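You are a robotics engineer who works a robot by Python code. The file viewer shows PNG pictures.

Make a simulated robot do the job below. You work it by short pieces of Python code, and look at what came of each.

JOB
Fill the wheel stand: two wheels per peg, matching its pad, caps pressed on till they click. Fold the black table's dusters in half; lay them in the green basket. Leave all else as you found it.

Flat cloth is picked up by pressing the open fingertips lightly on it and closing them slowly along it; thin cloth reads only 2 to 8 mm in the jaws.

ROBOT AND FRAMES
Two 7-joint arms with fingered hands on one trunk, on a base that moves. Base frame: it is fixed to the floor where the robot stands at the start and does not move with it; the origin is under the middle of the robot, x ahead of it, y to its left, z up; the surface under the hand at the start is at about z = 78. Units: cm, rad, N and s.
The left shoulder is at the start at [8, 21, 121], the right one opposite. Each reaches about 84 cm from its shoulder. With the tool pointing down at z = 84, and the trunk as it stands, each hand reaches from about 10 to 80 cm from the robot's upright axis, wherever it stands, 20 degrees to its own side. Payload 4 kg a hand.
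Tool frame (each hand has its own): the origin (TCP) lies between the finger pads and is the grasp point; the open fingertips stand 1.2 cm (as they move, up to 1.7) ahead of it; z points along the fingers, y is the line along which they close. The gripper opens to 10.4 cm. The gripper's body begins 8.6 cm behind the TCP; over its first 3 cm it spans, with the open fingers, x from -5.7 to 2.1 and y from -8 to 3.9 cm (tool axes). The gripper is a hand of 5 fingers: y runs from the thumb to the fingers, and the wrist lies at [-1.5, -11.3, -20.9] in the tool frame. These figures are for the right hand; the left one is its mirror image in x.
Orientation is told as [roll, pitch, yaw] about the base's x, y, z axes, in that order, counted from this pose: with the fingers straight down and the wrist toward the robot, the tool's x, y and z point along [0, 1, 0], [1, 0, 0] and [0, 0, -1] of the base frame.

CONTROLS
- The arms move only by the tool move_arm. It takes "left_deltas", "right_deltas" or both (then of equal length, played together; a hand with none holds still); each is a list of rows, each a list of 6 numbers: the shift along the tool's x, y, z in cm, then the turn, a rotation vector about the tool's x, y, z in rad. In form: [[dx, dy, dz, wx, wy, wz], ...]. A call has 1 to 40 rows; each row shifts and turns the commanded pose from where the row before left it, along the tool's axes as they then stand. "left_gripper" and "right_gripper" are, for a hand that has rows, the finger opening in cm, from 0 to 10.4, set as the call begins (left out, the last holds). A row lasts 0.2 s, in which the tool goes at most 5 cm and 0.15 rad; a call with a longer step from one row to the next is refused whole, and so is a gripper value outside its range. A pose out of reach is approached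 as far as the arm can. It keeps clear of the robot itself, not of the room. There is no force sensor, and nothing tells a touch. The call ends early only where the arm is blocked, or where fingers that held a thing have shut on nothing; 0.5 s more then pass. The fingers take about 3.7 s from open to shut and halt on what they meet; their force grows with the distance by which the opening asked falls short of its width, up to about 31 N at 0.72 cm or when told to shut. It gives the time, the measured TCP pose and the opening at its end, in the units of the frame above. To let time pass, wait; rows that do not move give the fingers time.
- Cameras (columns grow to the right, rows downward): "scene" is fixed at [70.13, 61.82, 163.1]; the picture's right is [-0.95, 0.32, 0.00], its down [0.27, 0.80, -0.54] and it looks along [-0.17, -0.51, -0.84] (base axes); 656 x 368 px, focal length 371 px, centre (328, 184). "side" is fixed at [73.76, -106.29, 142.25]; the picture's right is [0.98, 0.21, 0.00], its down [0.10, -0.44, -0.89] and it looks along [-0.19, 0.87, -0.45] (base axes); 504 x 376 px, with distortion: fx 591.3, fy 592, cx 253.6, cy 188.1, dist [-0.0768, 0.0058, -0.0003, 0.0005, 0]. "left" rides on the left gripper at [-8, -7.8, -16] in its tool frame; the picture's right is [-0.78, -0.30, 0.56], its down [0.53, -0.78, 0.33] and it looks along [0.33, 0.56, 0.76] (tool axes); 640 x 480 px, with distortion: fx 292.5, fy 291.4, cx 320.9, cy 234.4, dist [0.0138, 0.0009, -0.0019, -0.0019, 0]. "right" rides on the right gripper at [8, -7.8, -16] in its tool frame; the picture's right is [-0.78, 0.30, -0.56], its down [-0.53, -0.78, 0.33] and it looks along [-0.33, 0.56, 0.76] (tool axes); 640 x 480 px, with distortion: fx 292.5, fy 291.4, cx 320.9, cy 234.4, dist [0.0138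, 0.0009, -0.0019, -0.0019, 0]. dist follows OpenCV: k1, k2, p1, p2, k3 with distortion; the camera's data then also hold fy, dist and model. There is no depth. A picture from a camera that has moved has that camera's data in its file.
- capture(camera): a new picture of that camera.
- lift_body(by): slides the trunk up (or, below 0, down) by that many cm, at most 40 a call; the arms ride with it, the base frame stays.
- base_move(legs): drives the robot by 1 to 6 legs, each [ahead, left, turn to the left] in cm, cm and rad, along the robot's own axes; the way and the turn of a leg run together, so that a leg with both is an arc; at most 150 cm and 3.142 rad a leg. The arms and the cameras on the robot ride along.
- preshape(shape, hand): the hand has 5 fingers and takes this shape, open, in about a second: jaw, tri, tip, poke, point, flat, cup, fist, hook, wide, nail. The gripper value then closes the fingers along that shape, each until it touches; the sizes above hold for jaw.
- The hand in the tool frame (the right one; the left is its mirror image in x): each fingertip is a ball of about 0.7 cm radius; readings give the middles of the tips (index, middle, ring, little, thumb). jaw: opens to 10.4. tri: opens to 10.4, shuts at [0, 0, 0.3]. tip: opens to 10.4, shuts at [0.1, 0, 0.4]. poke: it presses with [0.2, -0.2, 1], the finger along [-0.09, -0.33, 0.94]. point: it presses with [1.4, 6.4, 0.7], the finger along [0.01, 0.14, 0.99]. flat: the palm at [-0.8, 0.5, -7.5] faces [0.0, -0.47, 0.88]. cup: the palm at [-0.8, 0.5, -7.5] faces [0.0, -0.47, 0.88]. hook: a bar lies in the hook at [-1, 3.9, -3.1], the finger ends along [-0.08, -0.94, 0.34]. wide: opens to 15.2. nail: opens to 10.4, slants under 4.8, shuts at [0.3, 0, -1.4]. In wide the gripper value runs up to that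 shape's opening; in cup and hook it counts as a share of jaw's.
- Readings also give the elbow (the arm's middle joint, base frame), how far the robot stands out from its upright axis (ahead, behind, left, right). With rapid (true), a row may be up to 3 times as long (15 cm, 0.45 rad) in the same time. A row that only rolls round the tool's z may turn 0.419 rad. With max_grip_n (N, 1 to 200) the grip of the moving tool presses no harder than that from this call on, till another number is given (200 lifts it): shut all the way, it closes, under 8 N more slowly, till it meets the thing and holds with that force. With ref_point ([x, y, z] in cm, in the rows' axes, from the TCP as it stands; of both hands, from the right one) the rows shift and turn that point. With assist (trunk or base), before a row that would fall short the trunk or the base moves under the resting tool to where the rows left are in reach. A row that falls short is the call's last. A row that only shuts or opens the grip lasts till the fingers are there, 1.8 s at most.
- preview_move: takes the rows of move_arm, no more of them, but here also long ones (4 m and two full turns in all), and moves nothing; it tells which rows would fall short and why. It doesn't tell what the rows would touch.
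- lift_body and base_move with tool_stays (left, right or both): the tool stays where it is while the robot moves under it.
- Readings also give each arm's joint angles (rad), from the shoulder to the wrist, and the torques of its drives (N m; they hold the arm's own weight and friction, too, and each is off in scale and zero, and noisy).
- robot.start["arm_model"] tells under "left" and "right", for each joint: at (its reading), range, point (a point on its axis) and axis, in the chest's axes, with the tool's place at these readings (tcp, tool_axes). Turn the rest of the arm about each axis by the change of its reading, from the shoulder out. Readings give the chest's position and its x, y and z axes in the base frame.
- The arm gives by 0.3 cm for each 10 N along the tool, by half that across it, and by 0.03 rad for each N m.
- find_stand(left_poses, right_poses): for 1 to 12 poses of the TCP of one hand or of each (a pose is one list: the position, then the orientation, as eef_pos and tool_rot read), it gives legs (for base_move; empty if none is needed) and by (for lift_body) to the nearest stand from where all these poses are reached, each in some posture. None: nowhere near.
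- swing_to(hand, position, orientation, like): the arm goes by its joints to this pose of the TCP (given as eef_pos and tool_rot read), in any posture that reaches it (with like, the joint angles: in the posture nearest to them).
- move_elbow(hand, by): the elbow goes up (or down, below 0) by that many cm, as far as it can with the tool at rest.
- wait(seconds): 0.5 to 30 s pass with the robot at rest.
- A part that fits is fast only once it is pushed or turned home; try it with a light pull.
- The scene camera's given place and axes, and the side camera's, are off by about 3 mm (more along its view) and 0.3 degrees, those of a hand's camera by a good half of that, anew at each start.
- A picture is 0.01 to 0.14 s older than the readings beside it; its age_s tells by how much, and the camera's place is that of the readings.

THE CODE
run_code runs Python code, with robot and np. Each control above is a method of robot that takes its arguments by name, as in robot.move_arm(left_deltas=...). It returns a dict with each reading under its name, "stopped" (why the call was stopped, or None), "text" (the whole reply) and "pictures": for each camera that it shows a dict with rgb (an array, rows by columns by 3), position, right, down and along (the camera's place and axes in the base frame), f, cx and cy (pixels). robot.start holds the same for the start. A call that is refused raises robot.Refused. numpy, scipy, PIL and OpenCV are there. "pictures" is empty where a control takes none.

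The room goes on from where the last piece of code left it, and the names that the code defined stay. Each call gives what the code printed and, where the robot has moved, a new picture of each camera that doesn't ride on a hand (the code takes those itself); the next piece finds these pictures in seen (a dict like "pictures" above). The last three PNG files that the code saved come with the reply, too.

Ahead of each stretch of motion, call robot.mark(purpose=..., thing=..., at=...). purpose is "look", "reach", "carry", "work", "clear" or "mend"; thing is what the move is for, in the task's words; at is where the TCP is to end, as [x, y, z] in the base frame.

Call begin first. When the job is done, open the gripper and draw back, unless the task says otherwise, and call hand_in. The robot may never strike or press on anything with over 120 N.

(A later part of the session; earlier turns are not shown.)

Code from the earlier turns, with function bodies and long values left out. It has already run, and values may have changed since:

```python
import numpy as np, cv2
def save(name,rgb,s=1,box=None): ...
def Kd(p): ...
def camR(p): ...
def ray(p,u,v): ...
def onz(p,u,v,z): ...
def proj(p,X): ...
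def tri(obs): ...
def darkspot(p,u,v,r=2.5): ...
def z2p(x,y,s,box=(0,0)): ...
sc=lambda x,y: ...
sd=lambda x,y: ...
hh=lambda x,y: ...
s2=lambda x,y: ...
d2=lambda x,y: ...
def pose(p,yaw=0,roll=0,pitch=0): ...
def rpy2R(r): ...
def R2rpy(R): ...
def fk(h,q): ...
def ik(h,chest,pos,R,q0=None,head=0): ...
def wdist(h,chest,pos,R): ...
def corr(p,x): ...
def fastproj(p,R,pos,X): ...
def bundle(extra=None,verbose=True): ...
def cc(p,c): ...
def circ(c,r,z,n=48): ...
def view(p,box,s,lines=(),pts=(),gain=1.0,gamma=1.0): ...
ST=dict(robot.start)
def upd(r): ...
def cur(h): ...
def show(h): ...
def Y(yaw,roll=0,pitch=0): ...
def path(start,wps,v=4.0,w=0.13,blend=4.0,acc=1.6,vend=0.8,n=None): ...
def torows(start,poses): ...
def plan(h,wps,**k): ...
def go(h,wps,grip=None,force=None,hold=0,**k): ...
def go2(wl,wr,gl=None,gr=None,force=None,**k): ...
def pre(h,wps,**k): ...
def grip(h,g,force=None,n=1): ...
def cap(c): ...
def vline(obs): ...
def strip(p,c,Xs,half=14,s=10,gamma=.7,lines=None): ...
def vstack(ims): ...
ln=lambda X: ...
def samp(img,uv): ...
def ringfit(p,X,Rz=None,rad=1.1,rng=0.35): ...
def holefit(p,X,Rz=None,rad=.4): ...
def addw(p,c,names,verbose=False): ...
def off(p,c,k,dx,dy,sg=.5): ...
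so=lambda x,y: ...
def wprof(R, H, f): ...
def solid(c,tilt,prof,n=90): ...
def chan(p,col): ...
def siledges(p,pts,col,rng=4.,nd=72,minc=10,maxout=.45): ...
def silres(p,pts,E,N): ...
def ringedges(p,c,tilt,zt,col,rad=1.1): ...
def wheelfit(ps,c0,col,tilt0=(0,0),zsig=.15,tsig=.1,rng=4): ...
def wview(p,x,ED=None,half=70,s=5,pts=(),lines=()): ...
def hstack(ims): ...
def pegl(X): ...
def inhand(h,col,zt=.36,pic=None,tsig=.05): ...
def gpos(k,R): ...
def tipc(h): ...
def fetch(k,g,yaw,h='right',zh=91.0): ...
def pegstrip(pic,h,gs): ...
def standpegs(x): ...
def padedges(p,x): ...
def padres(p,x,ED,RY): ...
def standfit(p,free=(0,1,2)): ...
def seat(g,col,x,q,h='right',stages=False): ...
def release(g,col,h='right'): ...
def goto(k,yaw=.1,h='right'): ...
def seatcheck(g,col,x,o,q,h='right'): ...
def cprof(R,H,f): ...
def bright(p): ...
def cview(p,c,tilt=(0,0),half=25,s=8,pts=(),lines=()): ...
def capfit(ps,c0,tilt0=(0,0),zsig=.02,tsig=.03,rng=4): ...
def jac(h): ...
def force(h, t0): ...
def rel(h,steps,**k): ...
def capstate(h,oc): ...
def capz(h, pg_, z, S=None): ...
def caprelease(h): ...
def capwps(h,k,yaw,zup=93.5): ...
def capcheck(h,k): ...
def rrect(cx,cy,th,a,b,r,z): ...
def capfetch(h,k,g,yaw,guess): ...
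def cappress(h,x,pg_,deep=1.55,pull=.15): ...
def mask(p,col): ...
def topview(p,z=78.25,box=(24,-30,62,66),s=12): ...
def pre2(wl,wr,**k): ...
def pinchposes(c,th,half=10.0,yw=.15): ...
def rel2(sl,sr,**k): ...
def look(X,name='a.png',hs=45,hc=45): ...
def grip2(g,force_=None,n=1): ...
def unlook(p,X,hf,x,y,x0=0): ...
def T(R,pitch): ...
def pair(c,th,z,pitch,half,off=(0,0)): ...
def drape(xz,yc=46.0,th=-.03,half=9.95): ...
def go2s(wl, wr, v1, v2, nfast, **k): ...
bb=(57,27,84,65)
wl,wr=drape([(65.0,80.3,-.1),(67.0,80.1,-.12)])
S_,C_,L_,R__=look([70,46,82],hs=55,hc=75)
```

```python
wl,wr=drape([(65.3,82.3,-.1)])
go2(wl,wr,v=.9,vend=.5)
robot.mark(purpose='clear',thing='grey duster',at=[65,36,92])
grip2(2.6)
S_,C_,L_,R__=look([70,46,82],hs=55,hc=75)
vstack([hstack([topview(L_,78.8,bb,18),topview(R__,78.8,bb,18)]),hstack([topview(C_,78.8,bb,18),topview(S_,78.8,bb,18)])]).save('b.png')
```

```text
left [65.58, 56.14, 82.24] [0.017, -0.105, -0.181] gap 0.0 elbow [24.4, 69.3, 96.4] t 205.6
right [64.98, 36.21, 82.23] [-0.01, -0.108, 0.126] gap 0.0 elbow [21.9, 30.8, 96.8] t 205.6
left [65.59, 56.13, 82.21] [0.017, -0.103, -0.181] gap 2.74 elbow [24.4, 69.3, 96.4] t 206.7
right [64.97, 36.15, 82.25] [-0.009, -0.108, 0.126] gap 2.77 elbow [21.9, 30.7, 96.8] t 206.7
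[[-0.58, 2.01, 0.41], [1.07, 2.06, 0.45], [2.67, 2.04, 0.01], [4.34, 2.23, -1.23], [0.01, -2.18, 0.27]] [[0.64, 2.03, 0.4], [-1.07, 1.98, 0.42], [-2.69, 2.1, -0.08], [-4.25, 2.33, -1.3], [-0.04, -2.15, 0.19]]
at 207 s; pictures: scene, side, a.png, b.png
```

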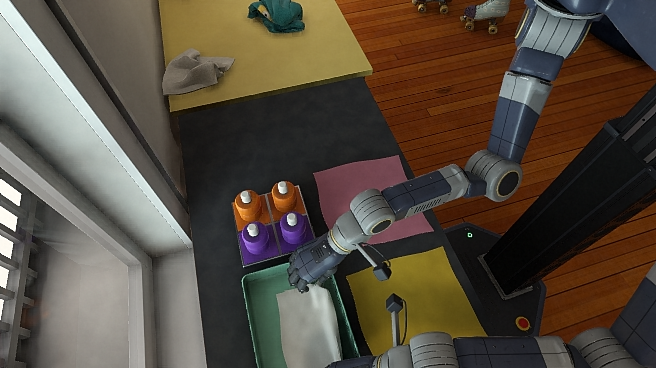

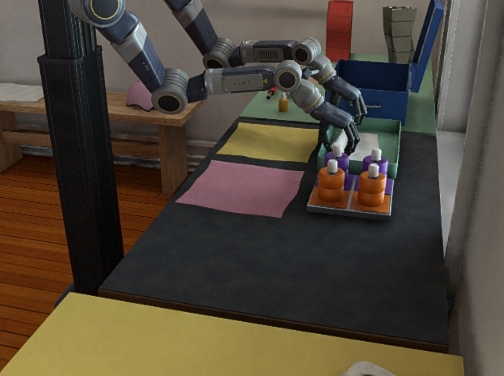

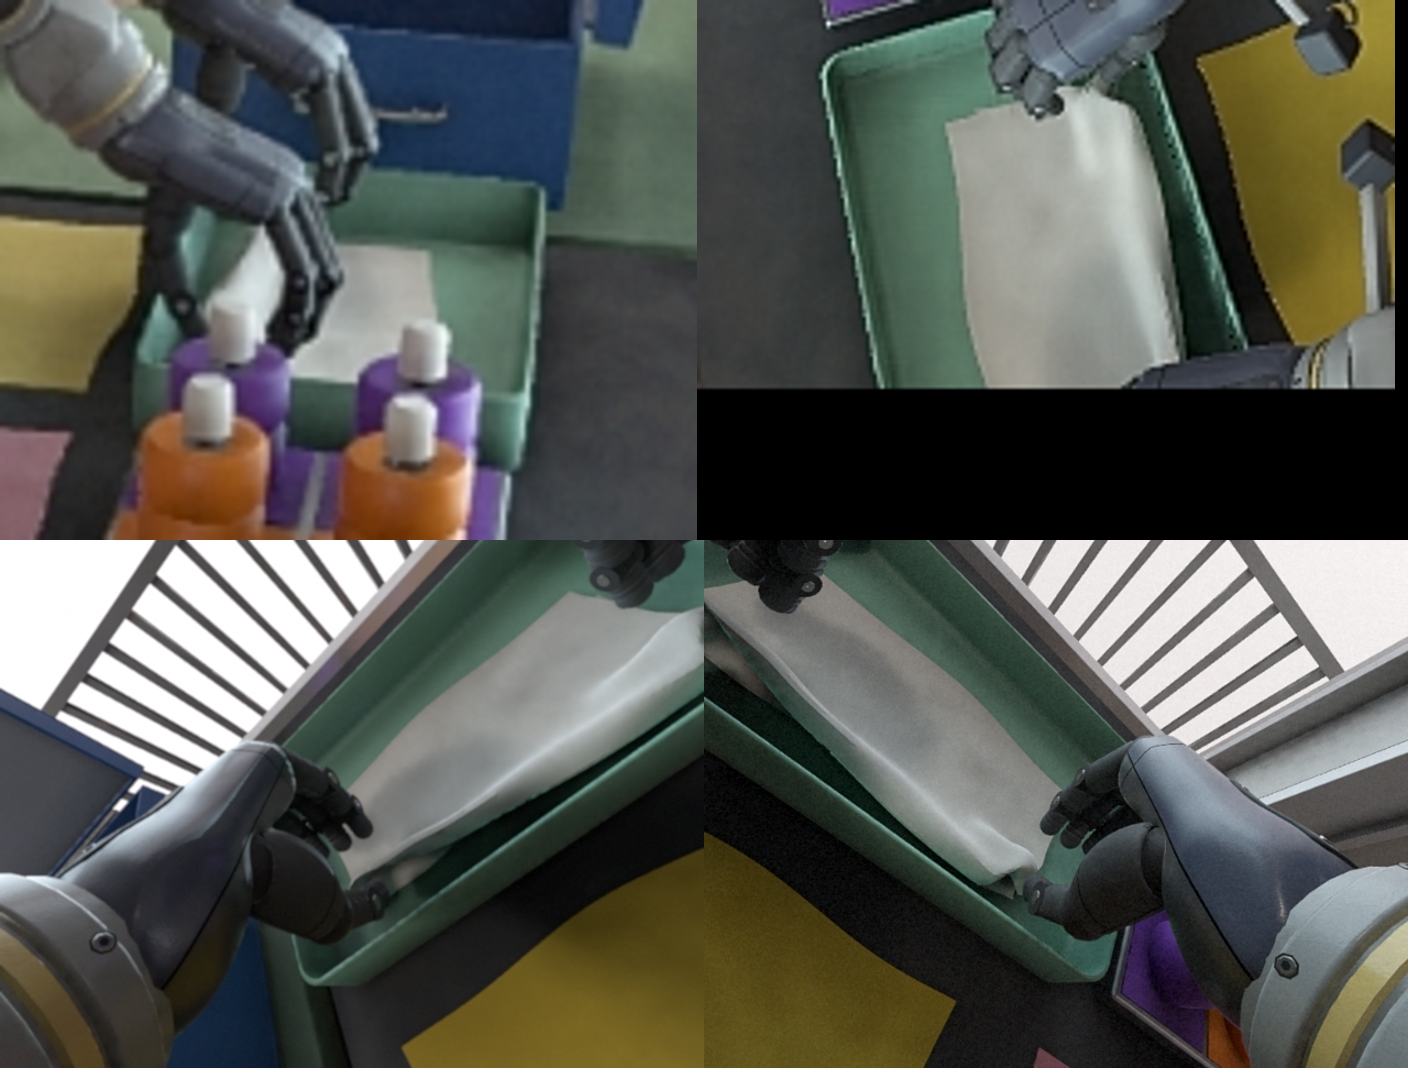

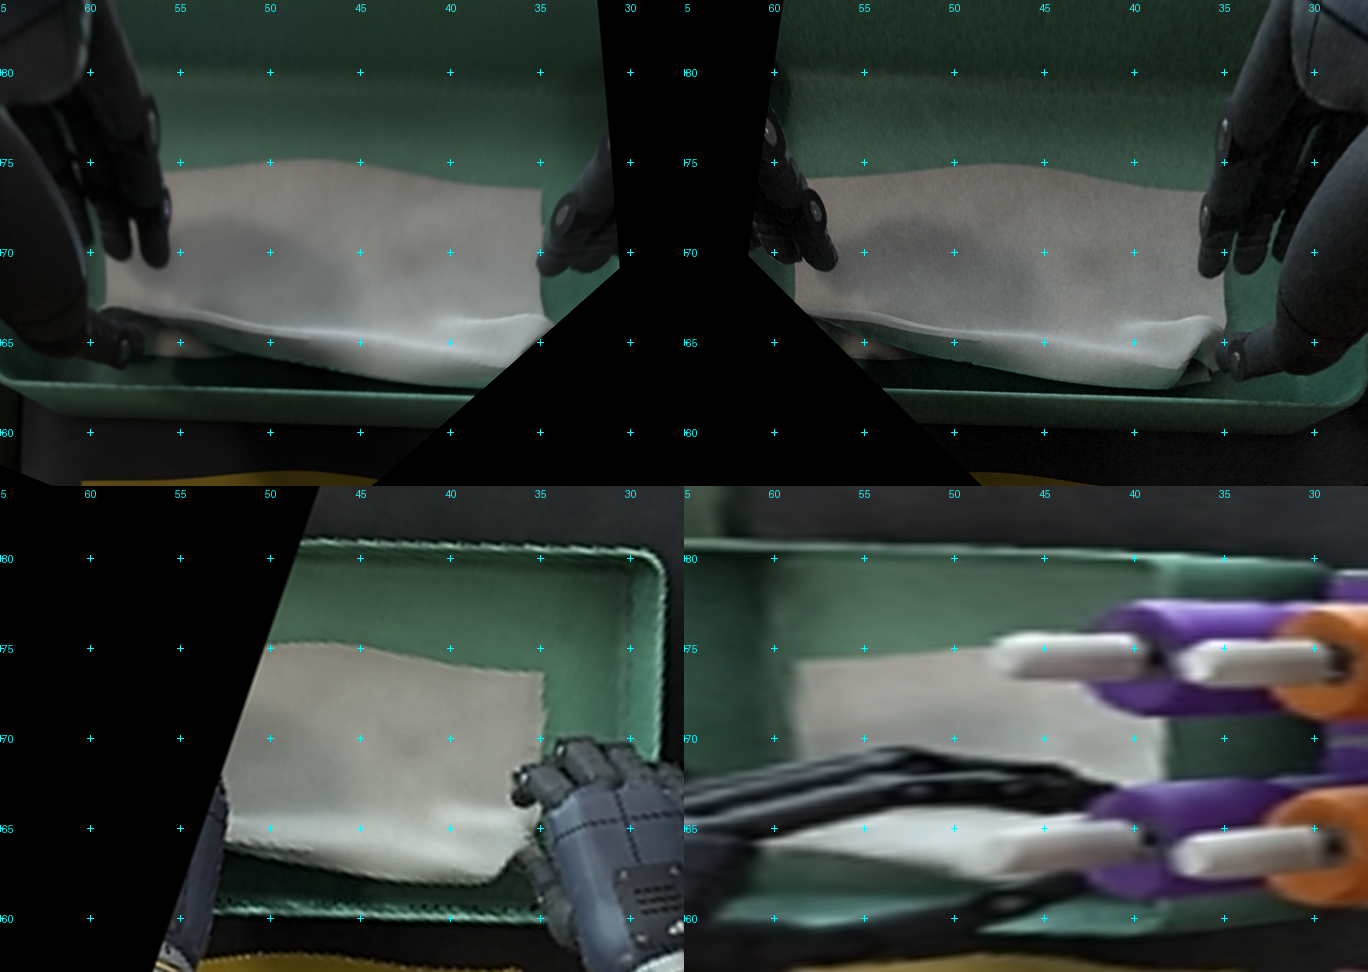

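```python
wl,wr=drape([(65.2,85.5,-.1),(63.5,92,-.06)])
go2(wl,wr,v=2.2,vend=.6,acc=.6)
S_,C_,L_,R__=look([70,46,82],hs=55,hc=75)
vstack([hstack([topview(L_,78.8,bb,18),topview(R__,78.8,bb,18)]),hstack([topview(C_,78.8,bb,18),topview(S_,78.8,bb,18)])]).save('b.png')
```

```text
left [63.81, 56.17, 92.04] [0.012, -0.056, -0.178] gap 2.7 elbow [27.1, 71.0, 99.0] t 208.5
right [63.26, 36.3, 92.01] [-0.007, -0.058, 0.117] gap 2.77 elbow [23.7, 33.0, 99.2] t 208.5
at 209 s; pictures: scene, side, a.png, b.png
```

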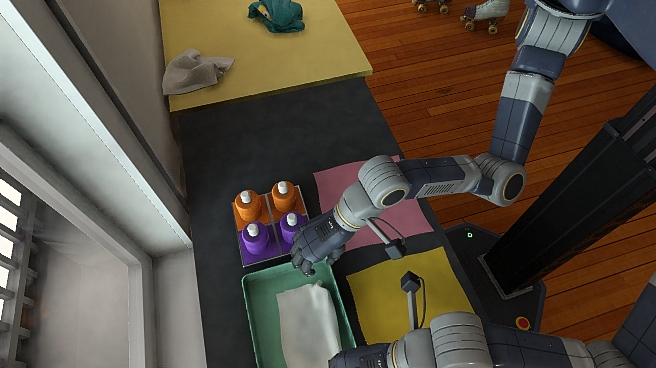

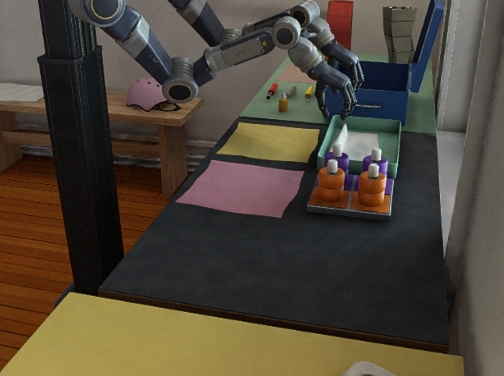

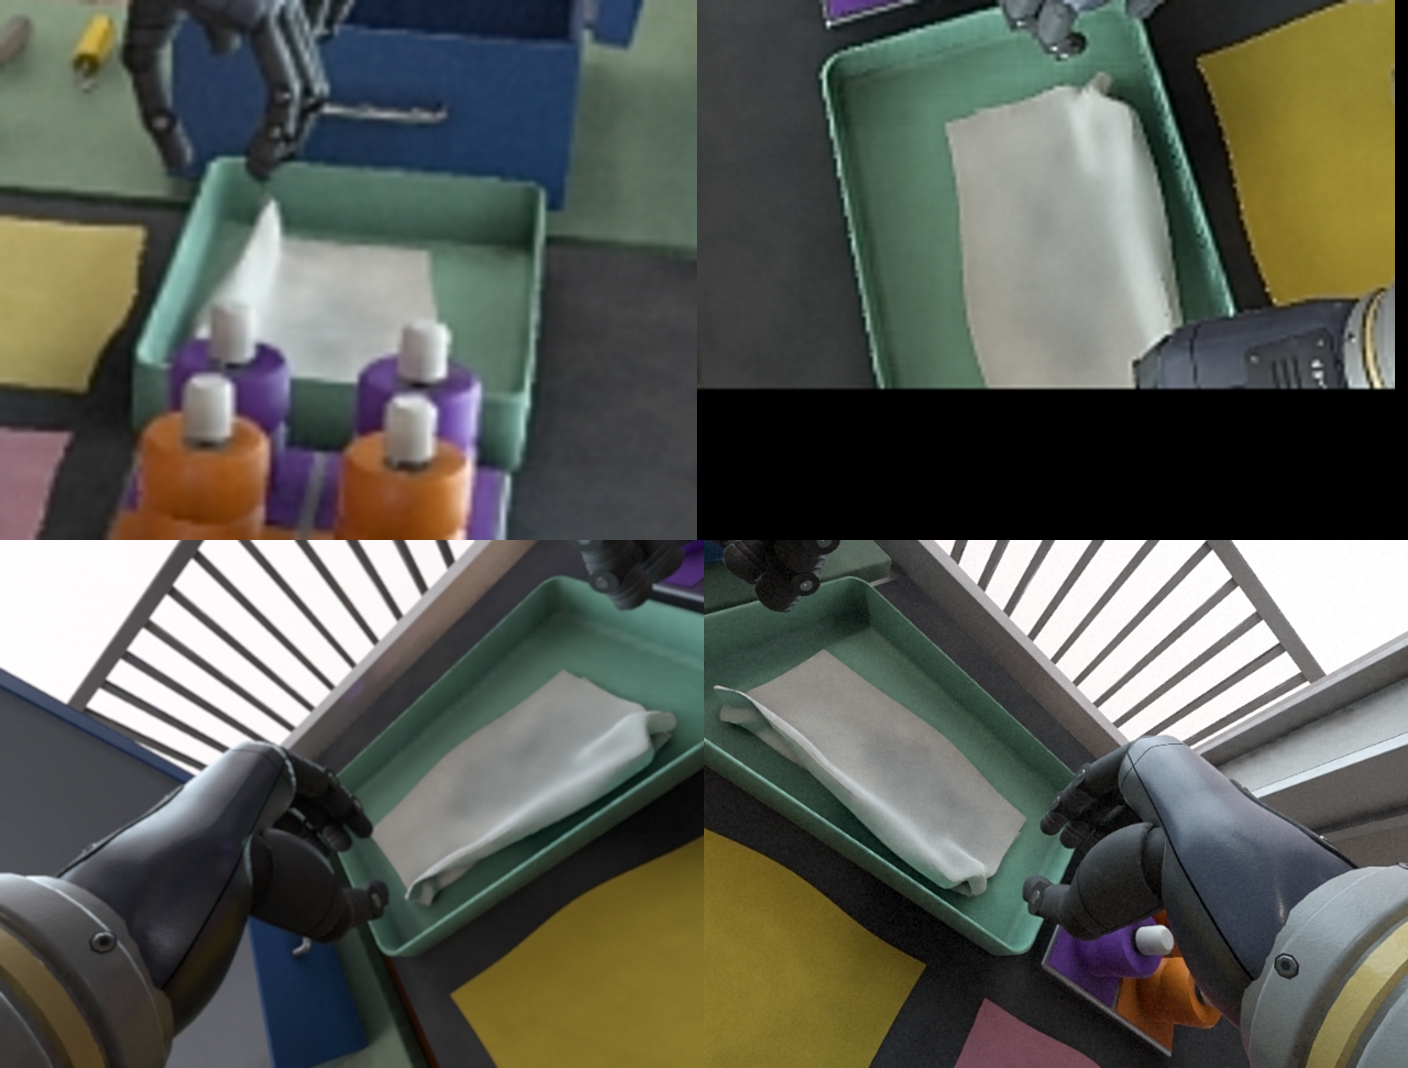

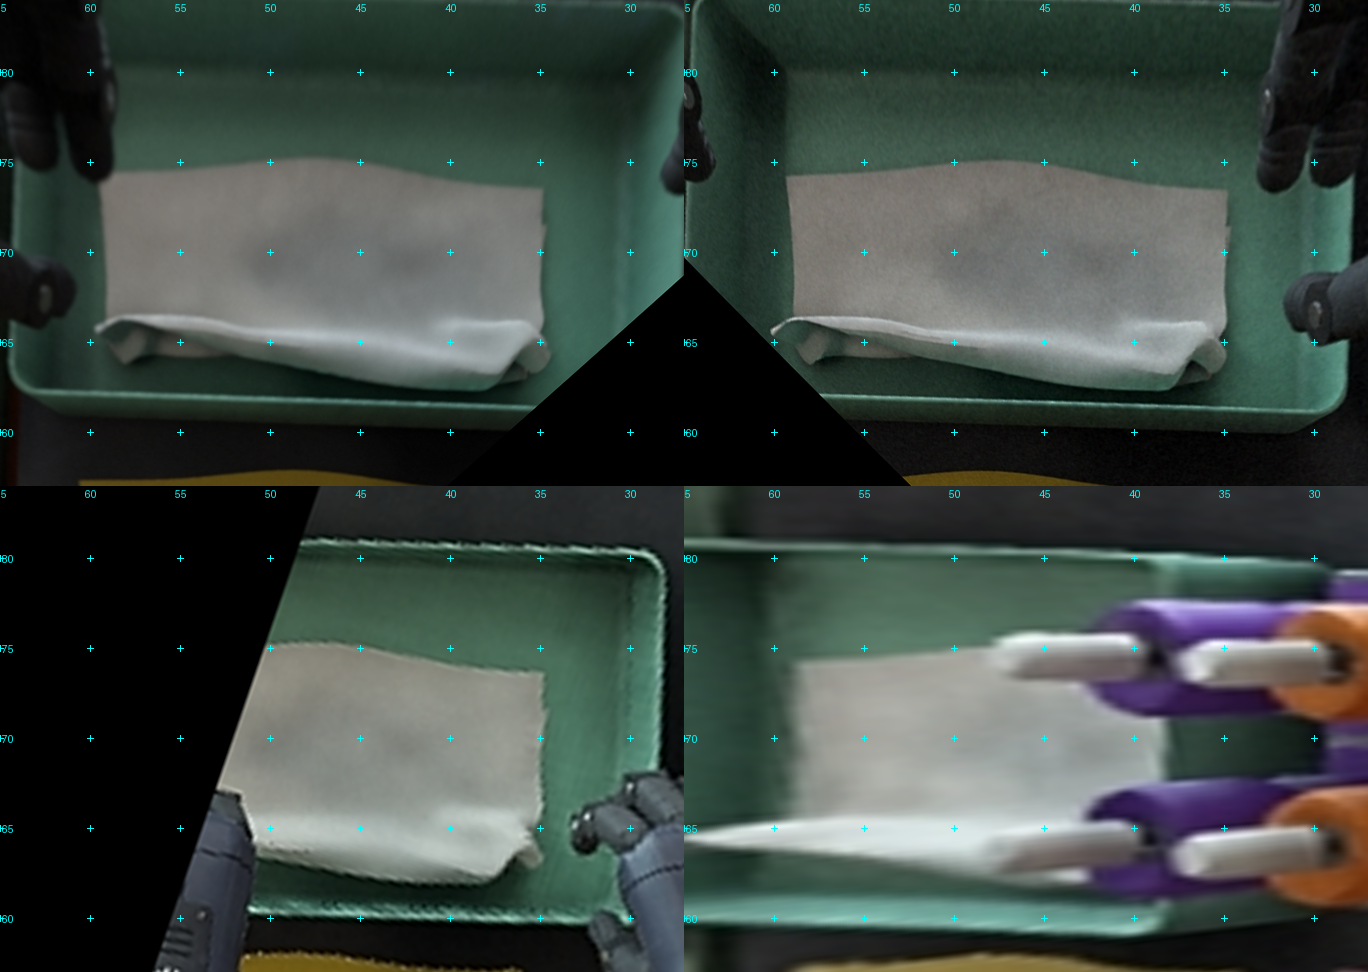

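```python
vstack([view(L_,(320,100,640,360),4,gamma=.7)]).save('a.png')
vstack([view(R__,(0,80,320,340),4,gamma=.7)]).save('b.png')
Xl=[70,46,82]
print('left tip',tri([(L_,*z2p(408,895-540,1.1)),(R__,*z2p(714-704,688-540,1.1)),(S_,*unlook(S_,Xl,55,272,200))]))
print('far-left corner',tri([(L_,*z2p(372,835-540,1.1)),(R__,*z2p(825-704,650-540,1.1)),(S_,*unlook(S_,Xl,55,430,252))]))
print('far-right corner',tri([(L_,*z2p(562,670-540,1.1)),(R__,*z2p(1023-704,817-540,1.1)),(C_,*unlook(C_,Xl,75,946,124,697))]))
print('right hump',tri([(L_,*z2p(646,712-540,1.1)),(R__,*z2p(983-704,866-540,1.1))]))
```

```text
left tip (array([64.67015628, 58.62134093, 81.20713917]), [[-0.3, 1.4], [4.2, -1.2], [-0.5, 0.2]])
far-left corner (array([74.3116292 , 59.45295103, 78.38647334]), [[-1.0, -1.8], [-2.0, 0.5], [-0.2, 0.2]])
far-right corner (array([73.56809837, 34.94899888, 78.5724424 ]), [[-0.1, 1.2], [1.9, 0.1], [0.3, 0.4]])
right hump (array([63.82950367, 37.36190721, 83.335309  ]), [[-2.0, -1.9], [-1.5, 1.6]])
at 209 s; pictures: a.png, b.png
```

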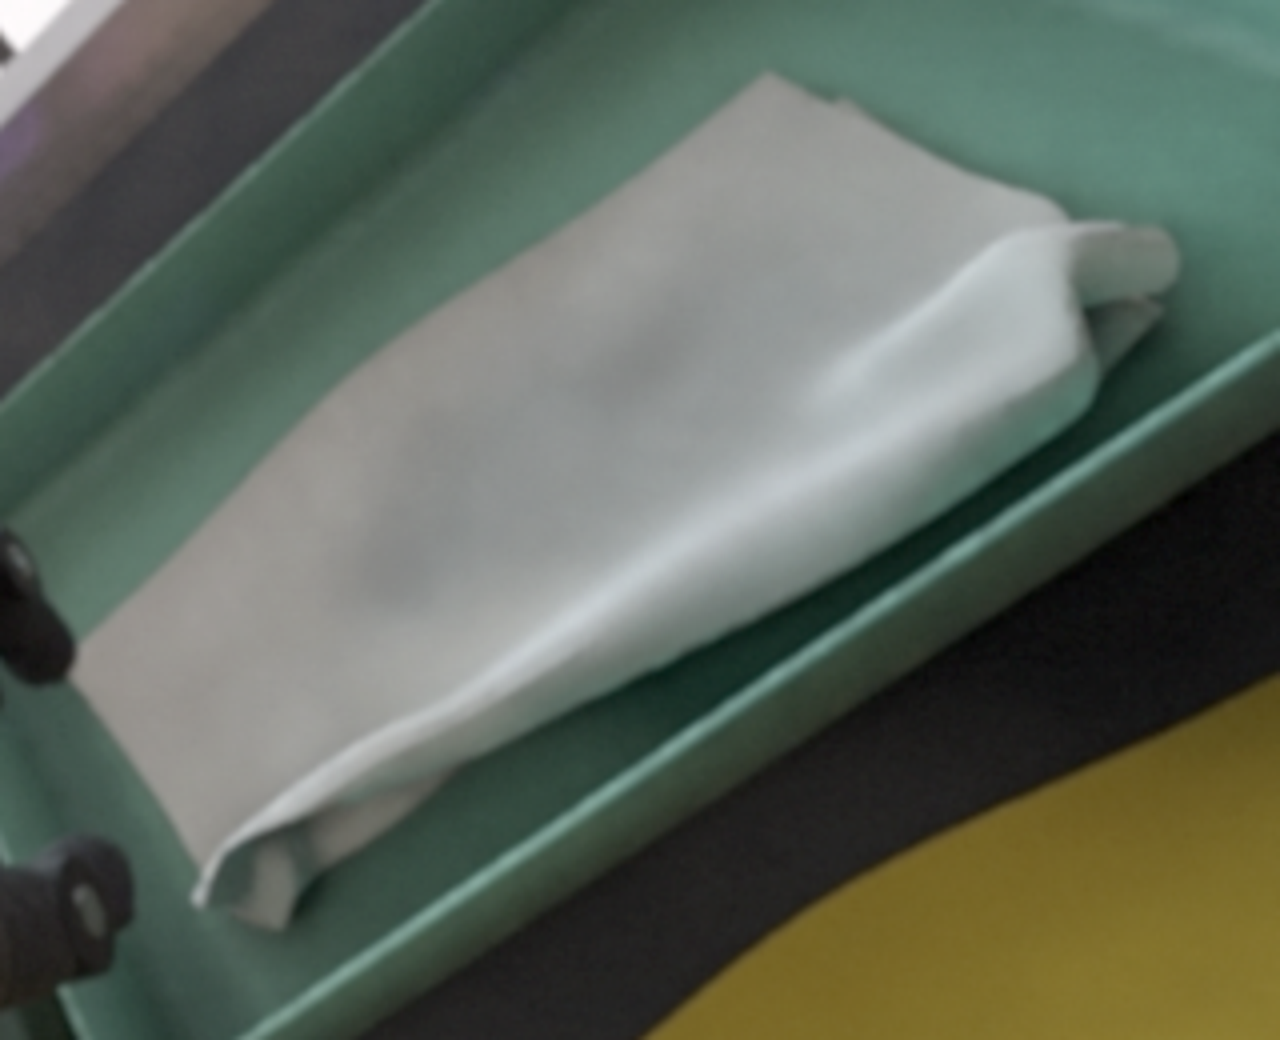

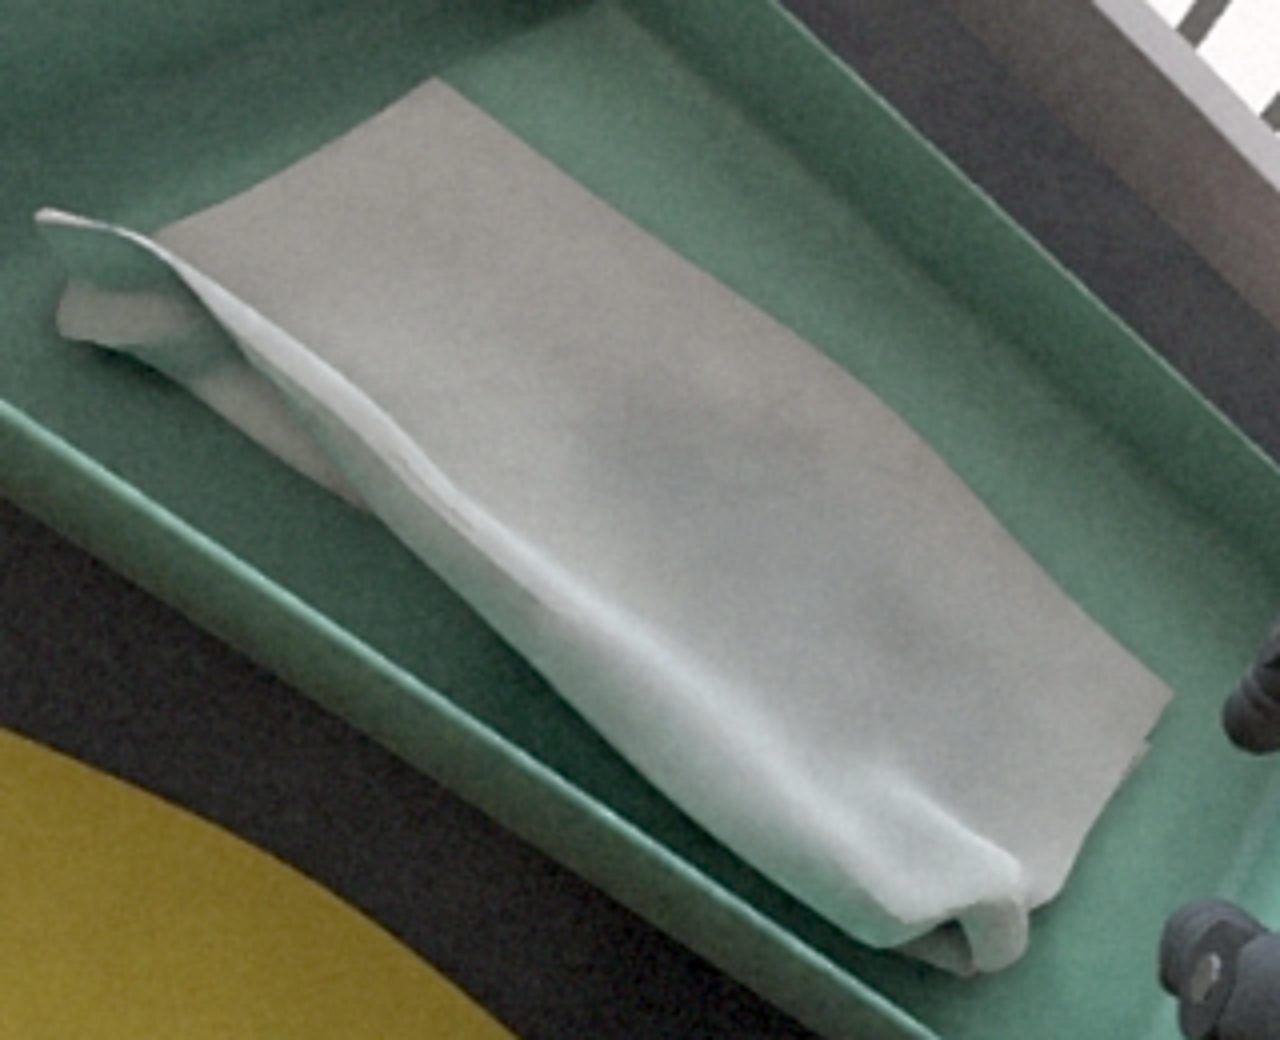

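```python
robot.mark(purpose='work',thing='grey duster',at=[64,37.3,80])
wl,wr=drape([(66.8,85,0),(66.4,82.3,.05),(64.25,79.95,.2)],yc=46.6,half=9.5)
pre2(wl,wr,v=1.4)
go2(wl,wr,gl=0,gr=0,force=10,v=1.4,vend=.4,acc=.3,blend=1.2)
S_,C_,L_,R__=look([70,46,82],hs=55,hc=75)
```

```text
every row is in reach
left fingertips at the last pose, as now bent (base frame): [[66.3, 55.3, 79.2], [66.6, 57.0, 79.1], [67.1, 58.5, 79.4], [67.7, 60.1, 80.6], [62.5, 56.6, 80.0]]
right fingertips at the last pose, as now bent (base frame): [[65.8, 38.1, 79.2], [66.0, 36.4, 79.2], [66.3, 34.8, 79.5], [66.9, 33.3, 80.6], [61.9, 37.0, 80.2]]
left [64.62, 56.27, 80.04] [-0.037, 0.199, -0.183] gap 0.0 elbow [29.4, 68.9, 99.7] t 211.6
right [63.96, 37.24, 80.0] [0.021, 0.195, 0.122] gap 0.0 elbow [27.0, 31.8, 100.6] t 211.6
at 212 s; pictures: scene, side, a.png
```

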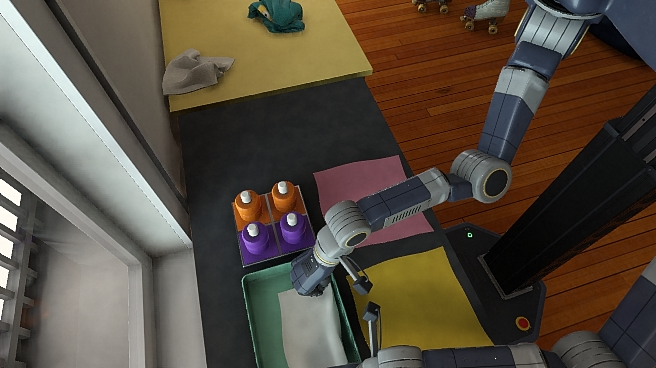

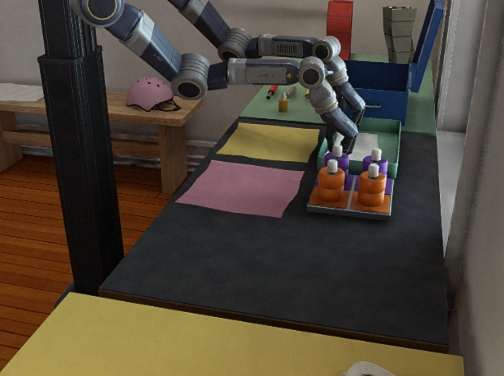

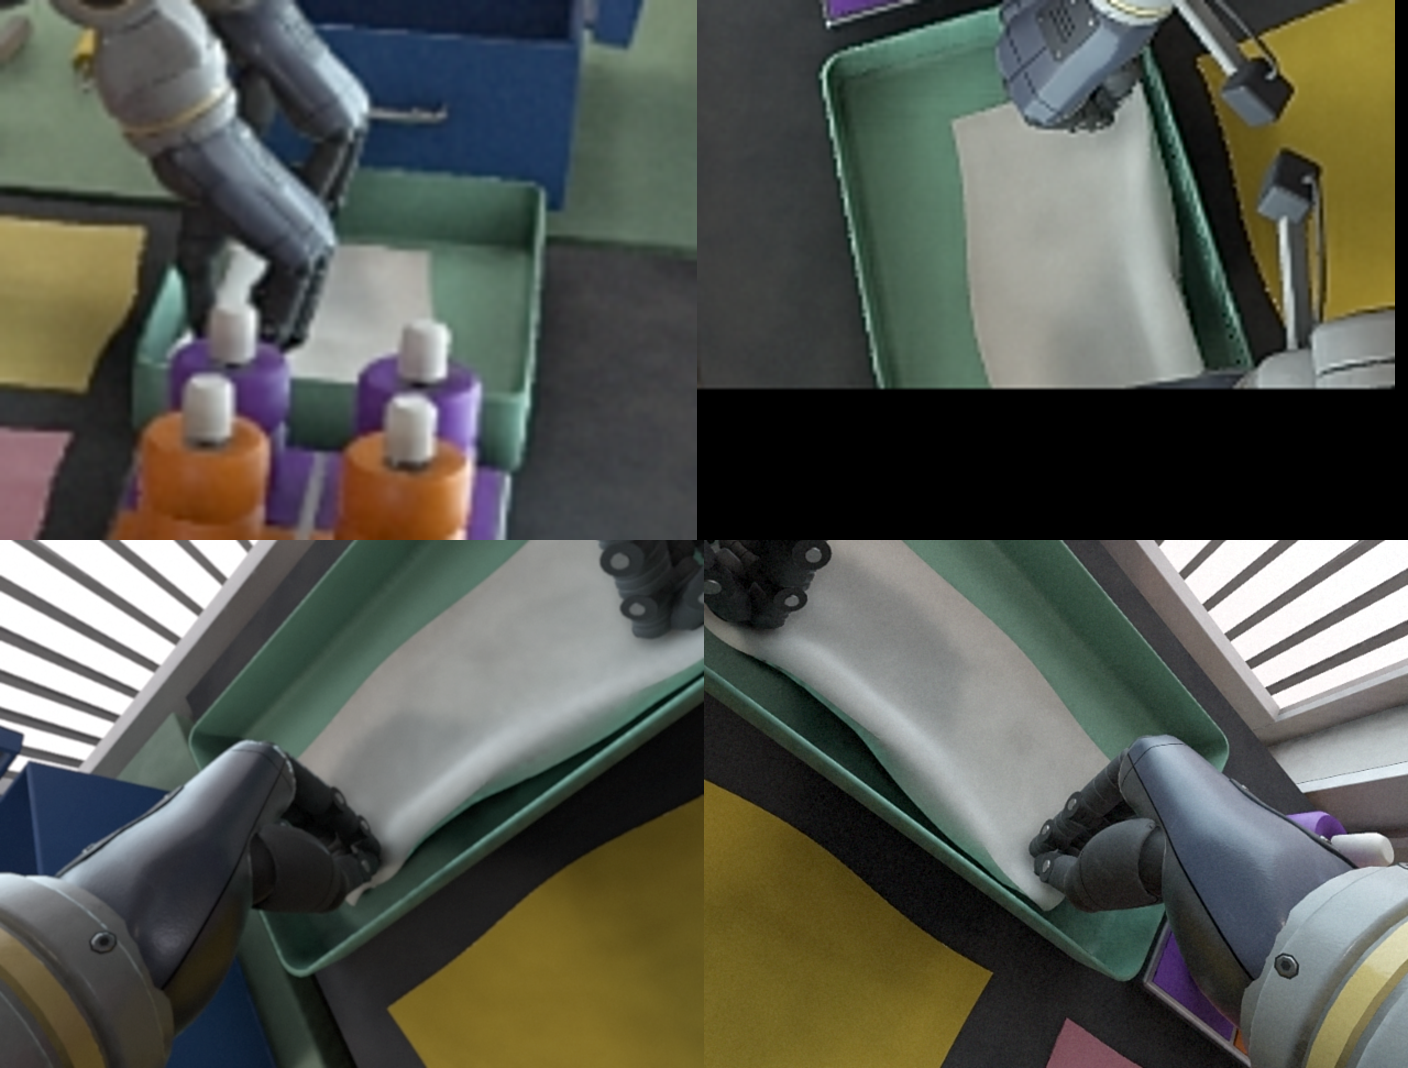

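```python
robot.mark(purpose='clear',thing='grey duster',at=[62,37,90])
wl,wr=drape([(64.5,84,.15),(62.5,90,.05)],yc=46.6,half=9.7)
go2(wl,wr,v=2.5,vend=1,acc=1)
S_,C_,L_,R__=look([70,46,82],hs=55,hc=75)
hstack([topview(L_,78.6,bb,18),topview(R__,78.6,bb,18)]).save('b.png')
```

```text
left [62.71, 56.49, 89.89] [-0.009, 0.047, -0.18] gap 0.0 elbow [27.4, 71.0, 99.2] t 213.4
right [62.29, 37.17, 90.02] [0.005, 0.054, 0.117] gap 0.0 elbow [24.3, 33.6, 100.0] t 213.4
at 214 s; pictures: scene, side, a.png, b.png
```

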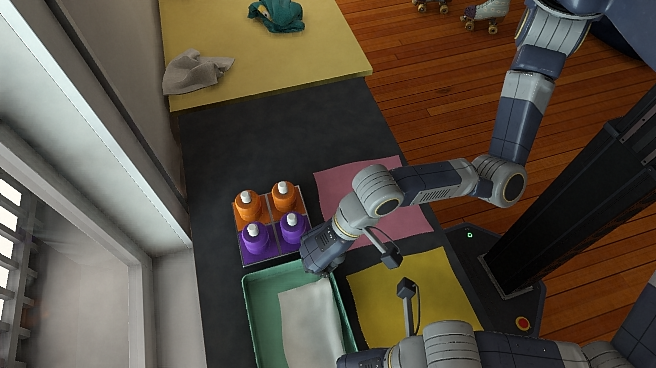

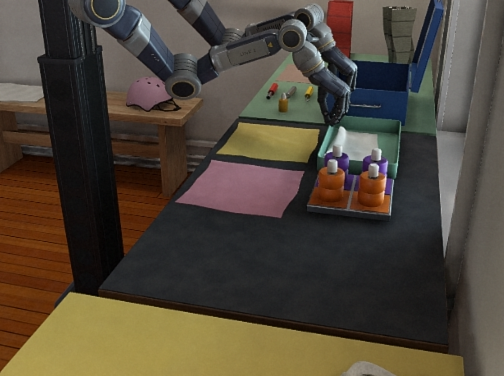

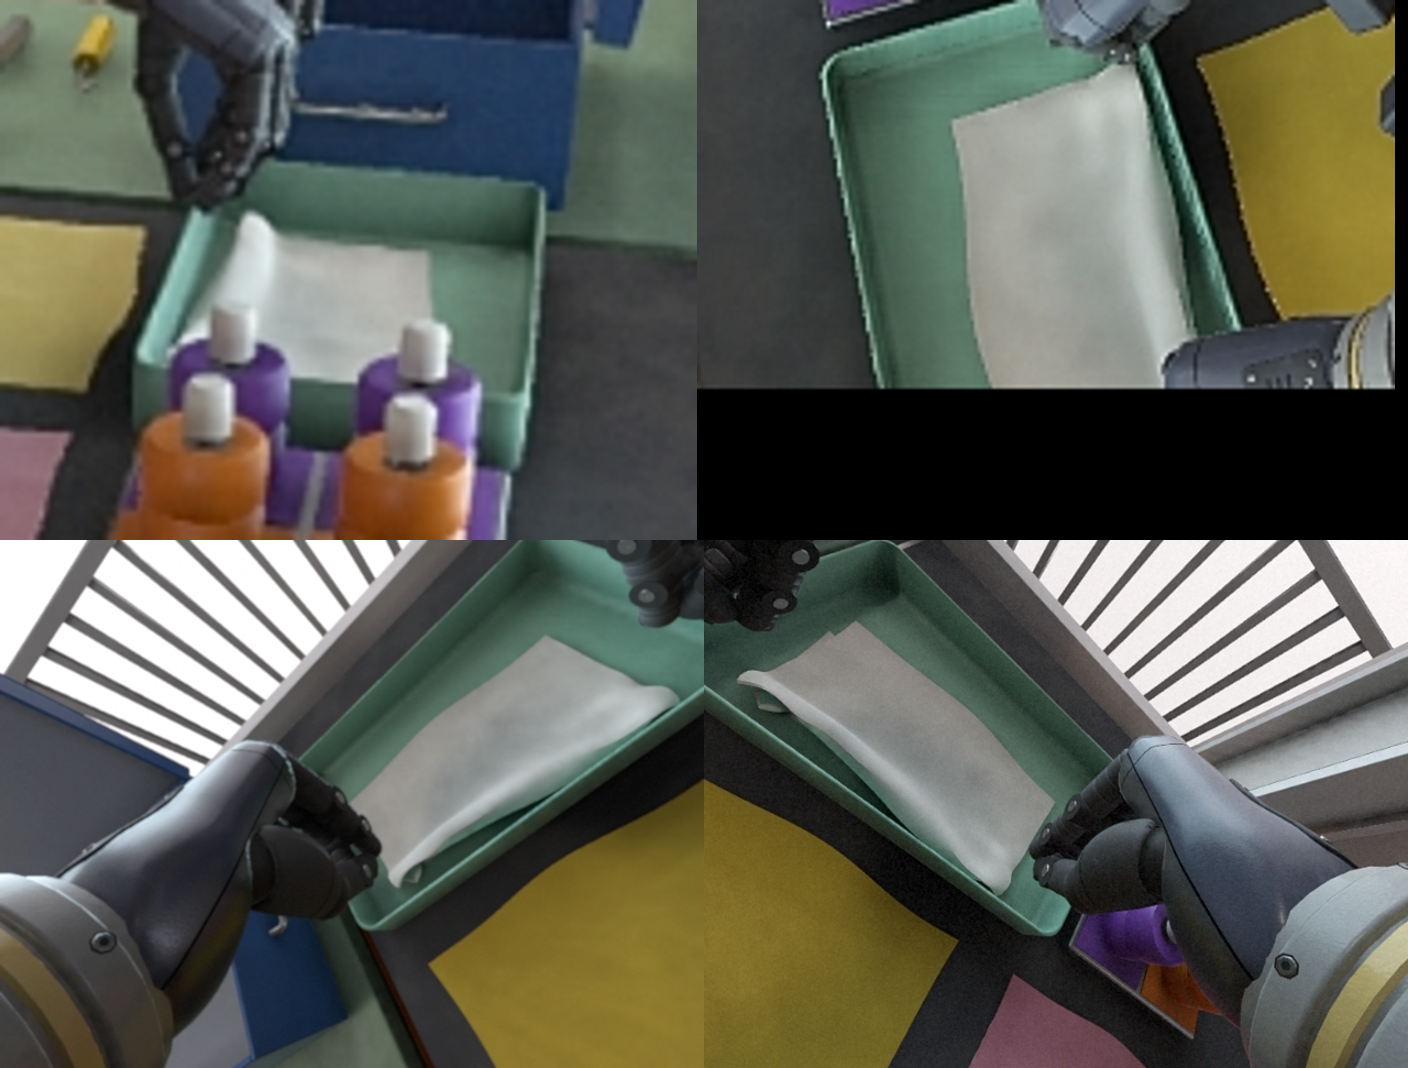

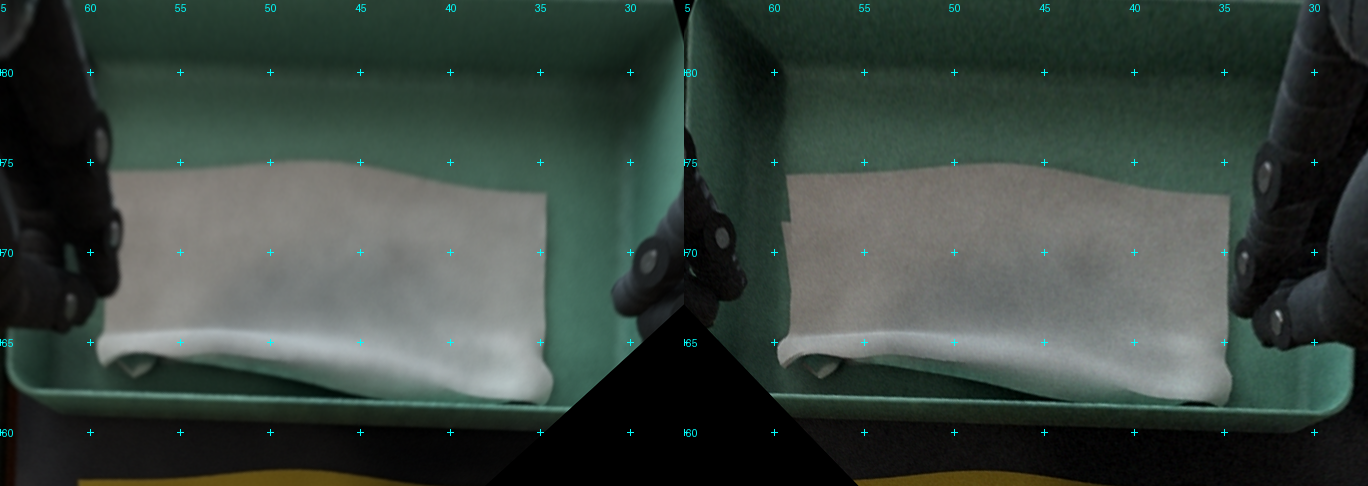

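```python
def reachcloth(c,th,via,name,half=10.0):
    (a,Ra),(b,Rb)=pair(c,th,85,-.028,half)
    wl=[];wr=[]
    for v_ in via:
        u,w_=pair(v_[:2],th,v_[2],-.028,half); wl.append(u); wr.append(w_)
    wl+=[(a,Ra),(np.r_[a[:2],79.75],Ra)]; wr+=[(b,Rb),(np.r_[b[:2],79.75],Rb)]
    r=pre2(wl,wr,v=3.5,vend=.4,acc=.8); assert r['text'].startswith('every')
    robot.mark(purpose='reach',thing=name,at=[b[0],b[1],79.1])
    go2(wl,wr,gl=5.2,gr=5.2,force=25,v=3.5,vend=.4,acc=.8)
    TL,TR=np.array(ST['left_joint torques']),np.array(ST['right_joint torques'])
    A={h+'_deltas':torows(cur(h),[(np.r_[p_[:2],z],R_) for z in (79.35,79.05)]) for h,p_,R_ in (('left',a,Ra),('right',b,Rb))}
    upd(robot.move_arm(**A)); show('left'); show('right')
    print(force('left',TL).round(1),force('right',TR).round(1))
    for h in ('left','right'):
        p_,R_=cur(h); print(h,(np.array(ST[h+'_fingertips'])@R_.T+p_).round(2)[[0,1,4]].tolist())
reachcloth([42.85,18.15],-.07,[(51,43,91),(43.5,21,89)],'pink duster')
```

```text
every row is in reach
left fingertips at the last pose, as now bent (base frame): [[44.0, 27.4, 79.3], [44.0, 29.2, 79.4], [44.4, 30.7, 79.7], [45.0, 32.2, 80.9], [43.1, 28.3, 79.5]]
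right fingertips at the last pose, as now bent (base frame): [[42.3, 8.9, 79.3], [42.5, 7.1, 79.3], [42.7, 5.5, 79.6], [43.0, 4.0, 80.9], [41.4, 8.0, 79.3]]
left [43.55, 28.16, 79.73] [0.007, -0.03, -0.218] gap 5.21 elbow [23.6, 60.3, 94.0] t 218.9
right [42.24, 8.16, 79.68] [-0.002, -0.028, 0.082] gap 5.21 elbow [1.7, 11.3, 93.0] t 218.9
left [43.5, 28.09, 79.32] [0.005, -0.026, -0.229] gap 5.21 elbow [23.5, 60.3, 93.9] t 219.8
right [42.1, 8.17, 79.29] [-0.002, -0.026, 0.082] gap 5.21 elbow [1.5, 11.2, 93.1] t 219.8
[-0.7 -0.5  4.6] [-0.7  0.   6.6]
left [[46.6, 26.72, 79.05], [46.95, 28.41, 78.91], [40.23, 28.91, 78.98]]
right [[45.4, 9.05, 78.94], [45.51, 7.39, 79.0], [38.78, 7.77, 78.82]]
at 220 s; pictures: scene, side
```

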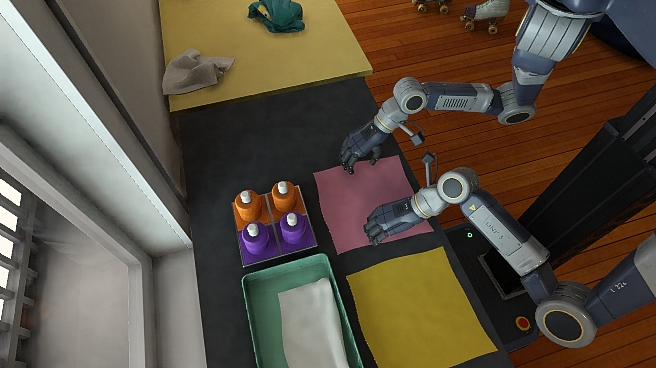

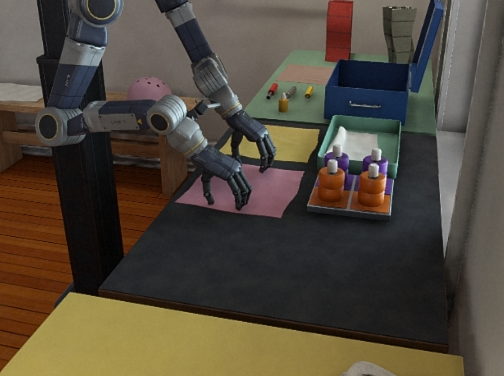

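```python
p_,_=cur('right'); robot.mark(purpose='work',thing='pink duster',at=p_.tolist())
grip2(0,25)
S_,C_,L_,R__=look([43,18,82],hs=60,hc=55)
bx=(26,2,60,35)
vstack([hstack([topview(C_,box=bx,s=18),topview(S_,box=bx,s=18)]),hstack([topview(L_,box=bx,s=18),topview(R__,box=bx,s=18)])]).save('b.png')
```

```text
STOPPED: stopped in row 1 (left hand): the held thing left the tool; the commanded pose is now the measured one
left [43.46, 28.06, 79.41] [0.007, -0.026, -0.229] gap 0.0 elbow [23.6, 60.3, 93.9] t 223.0
right [42.1, 8.16, 79.1] [-0.002, -0.028, 0.082] gap 0.0 elbow [1.4, 11.1, 93.1] t 223.0
[[-0.65, 0.15, 0.39], [1.07, 0.04, 0.41], [2.71, -0.02, 0.08], [4.34, 0.22, -1.21], [0.08, -0.81, 0.49]] [[0.59, -0.19, 0.17], [-0.87, -0.3, 0.19], [-2.75, 0.03, 0.03], [-4.26, 0.12, -1.25], [-0.14, -0.91, 0.02]]
at 223 s; pictures: scene, side, a.png, b.png
```

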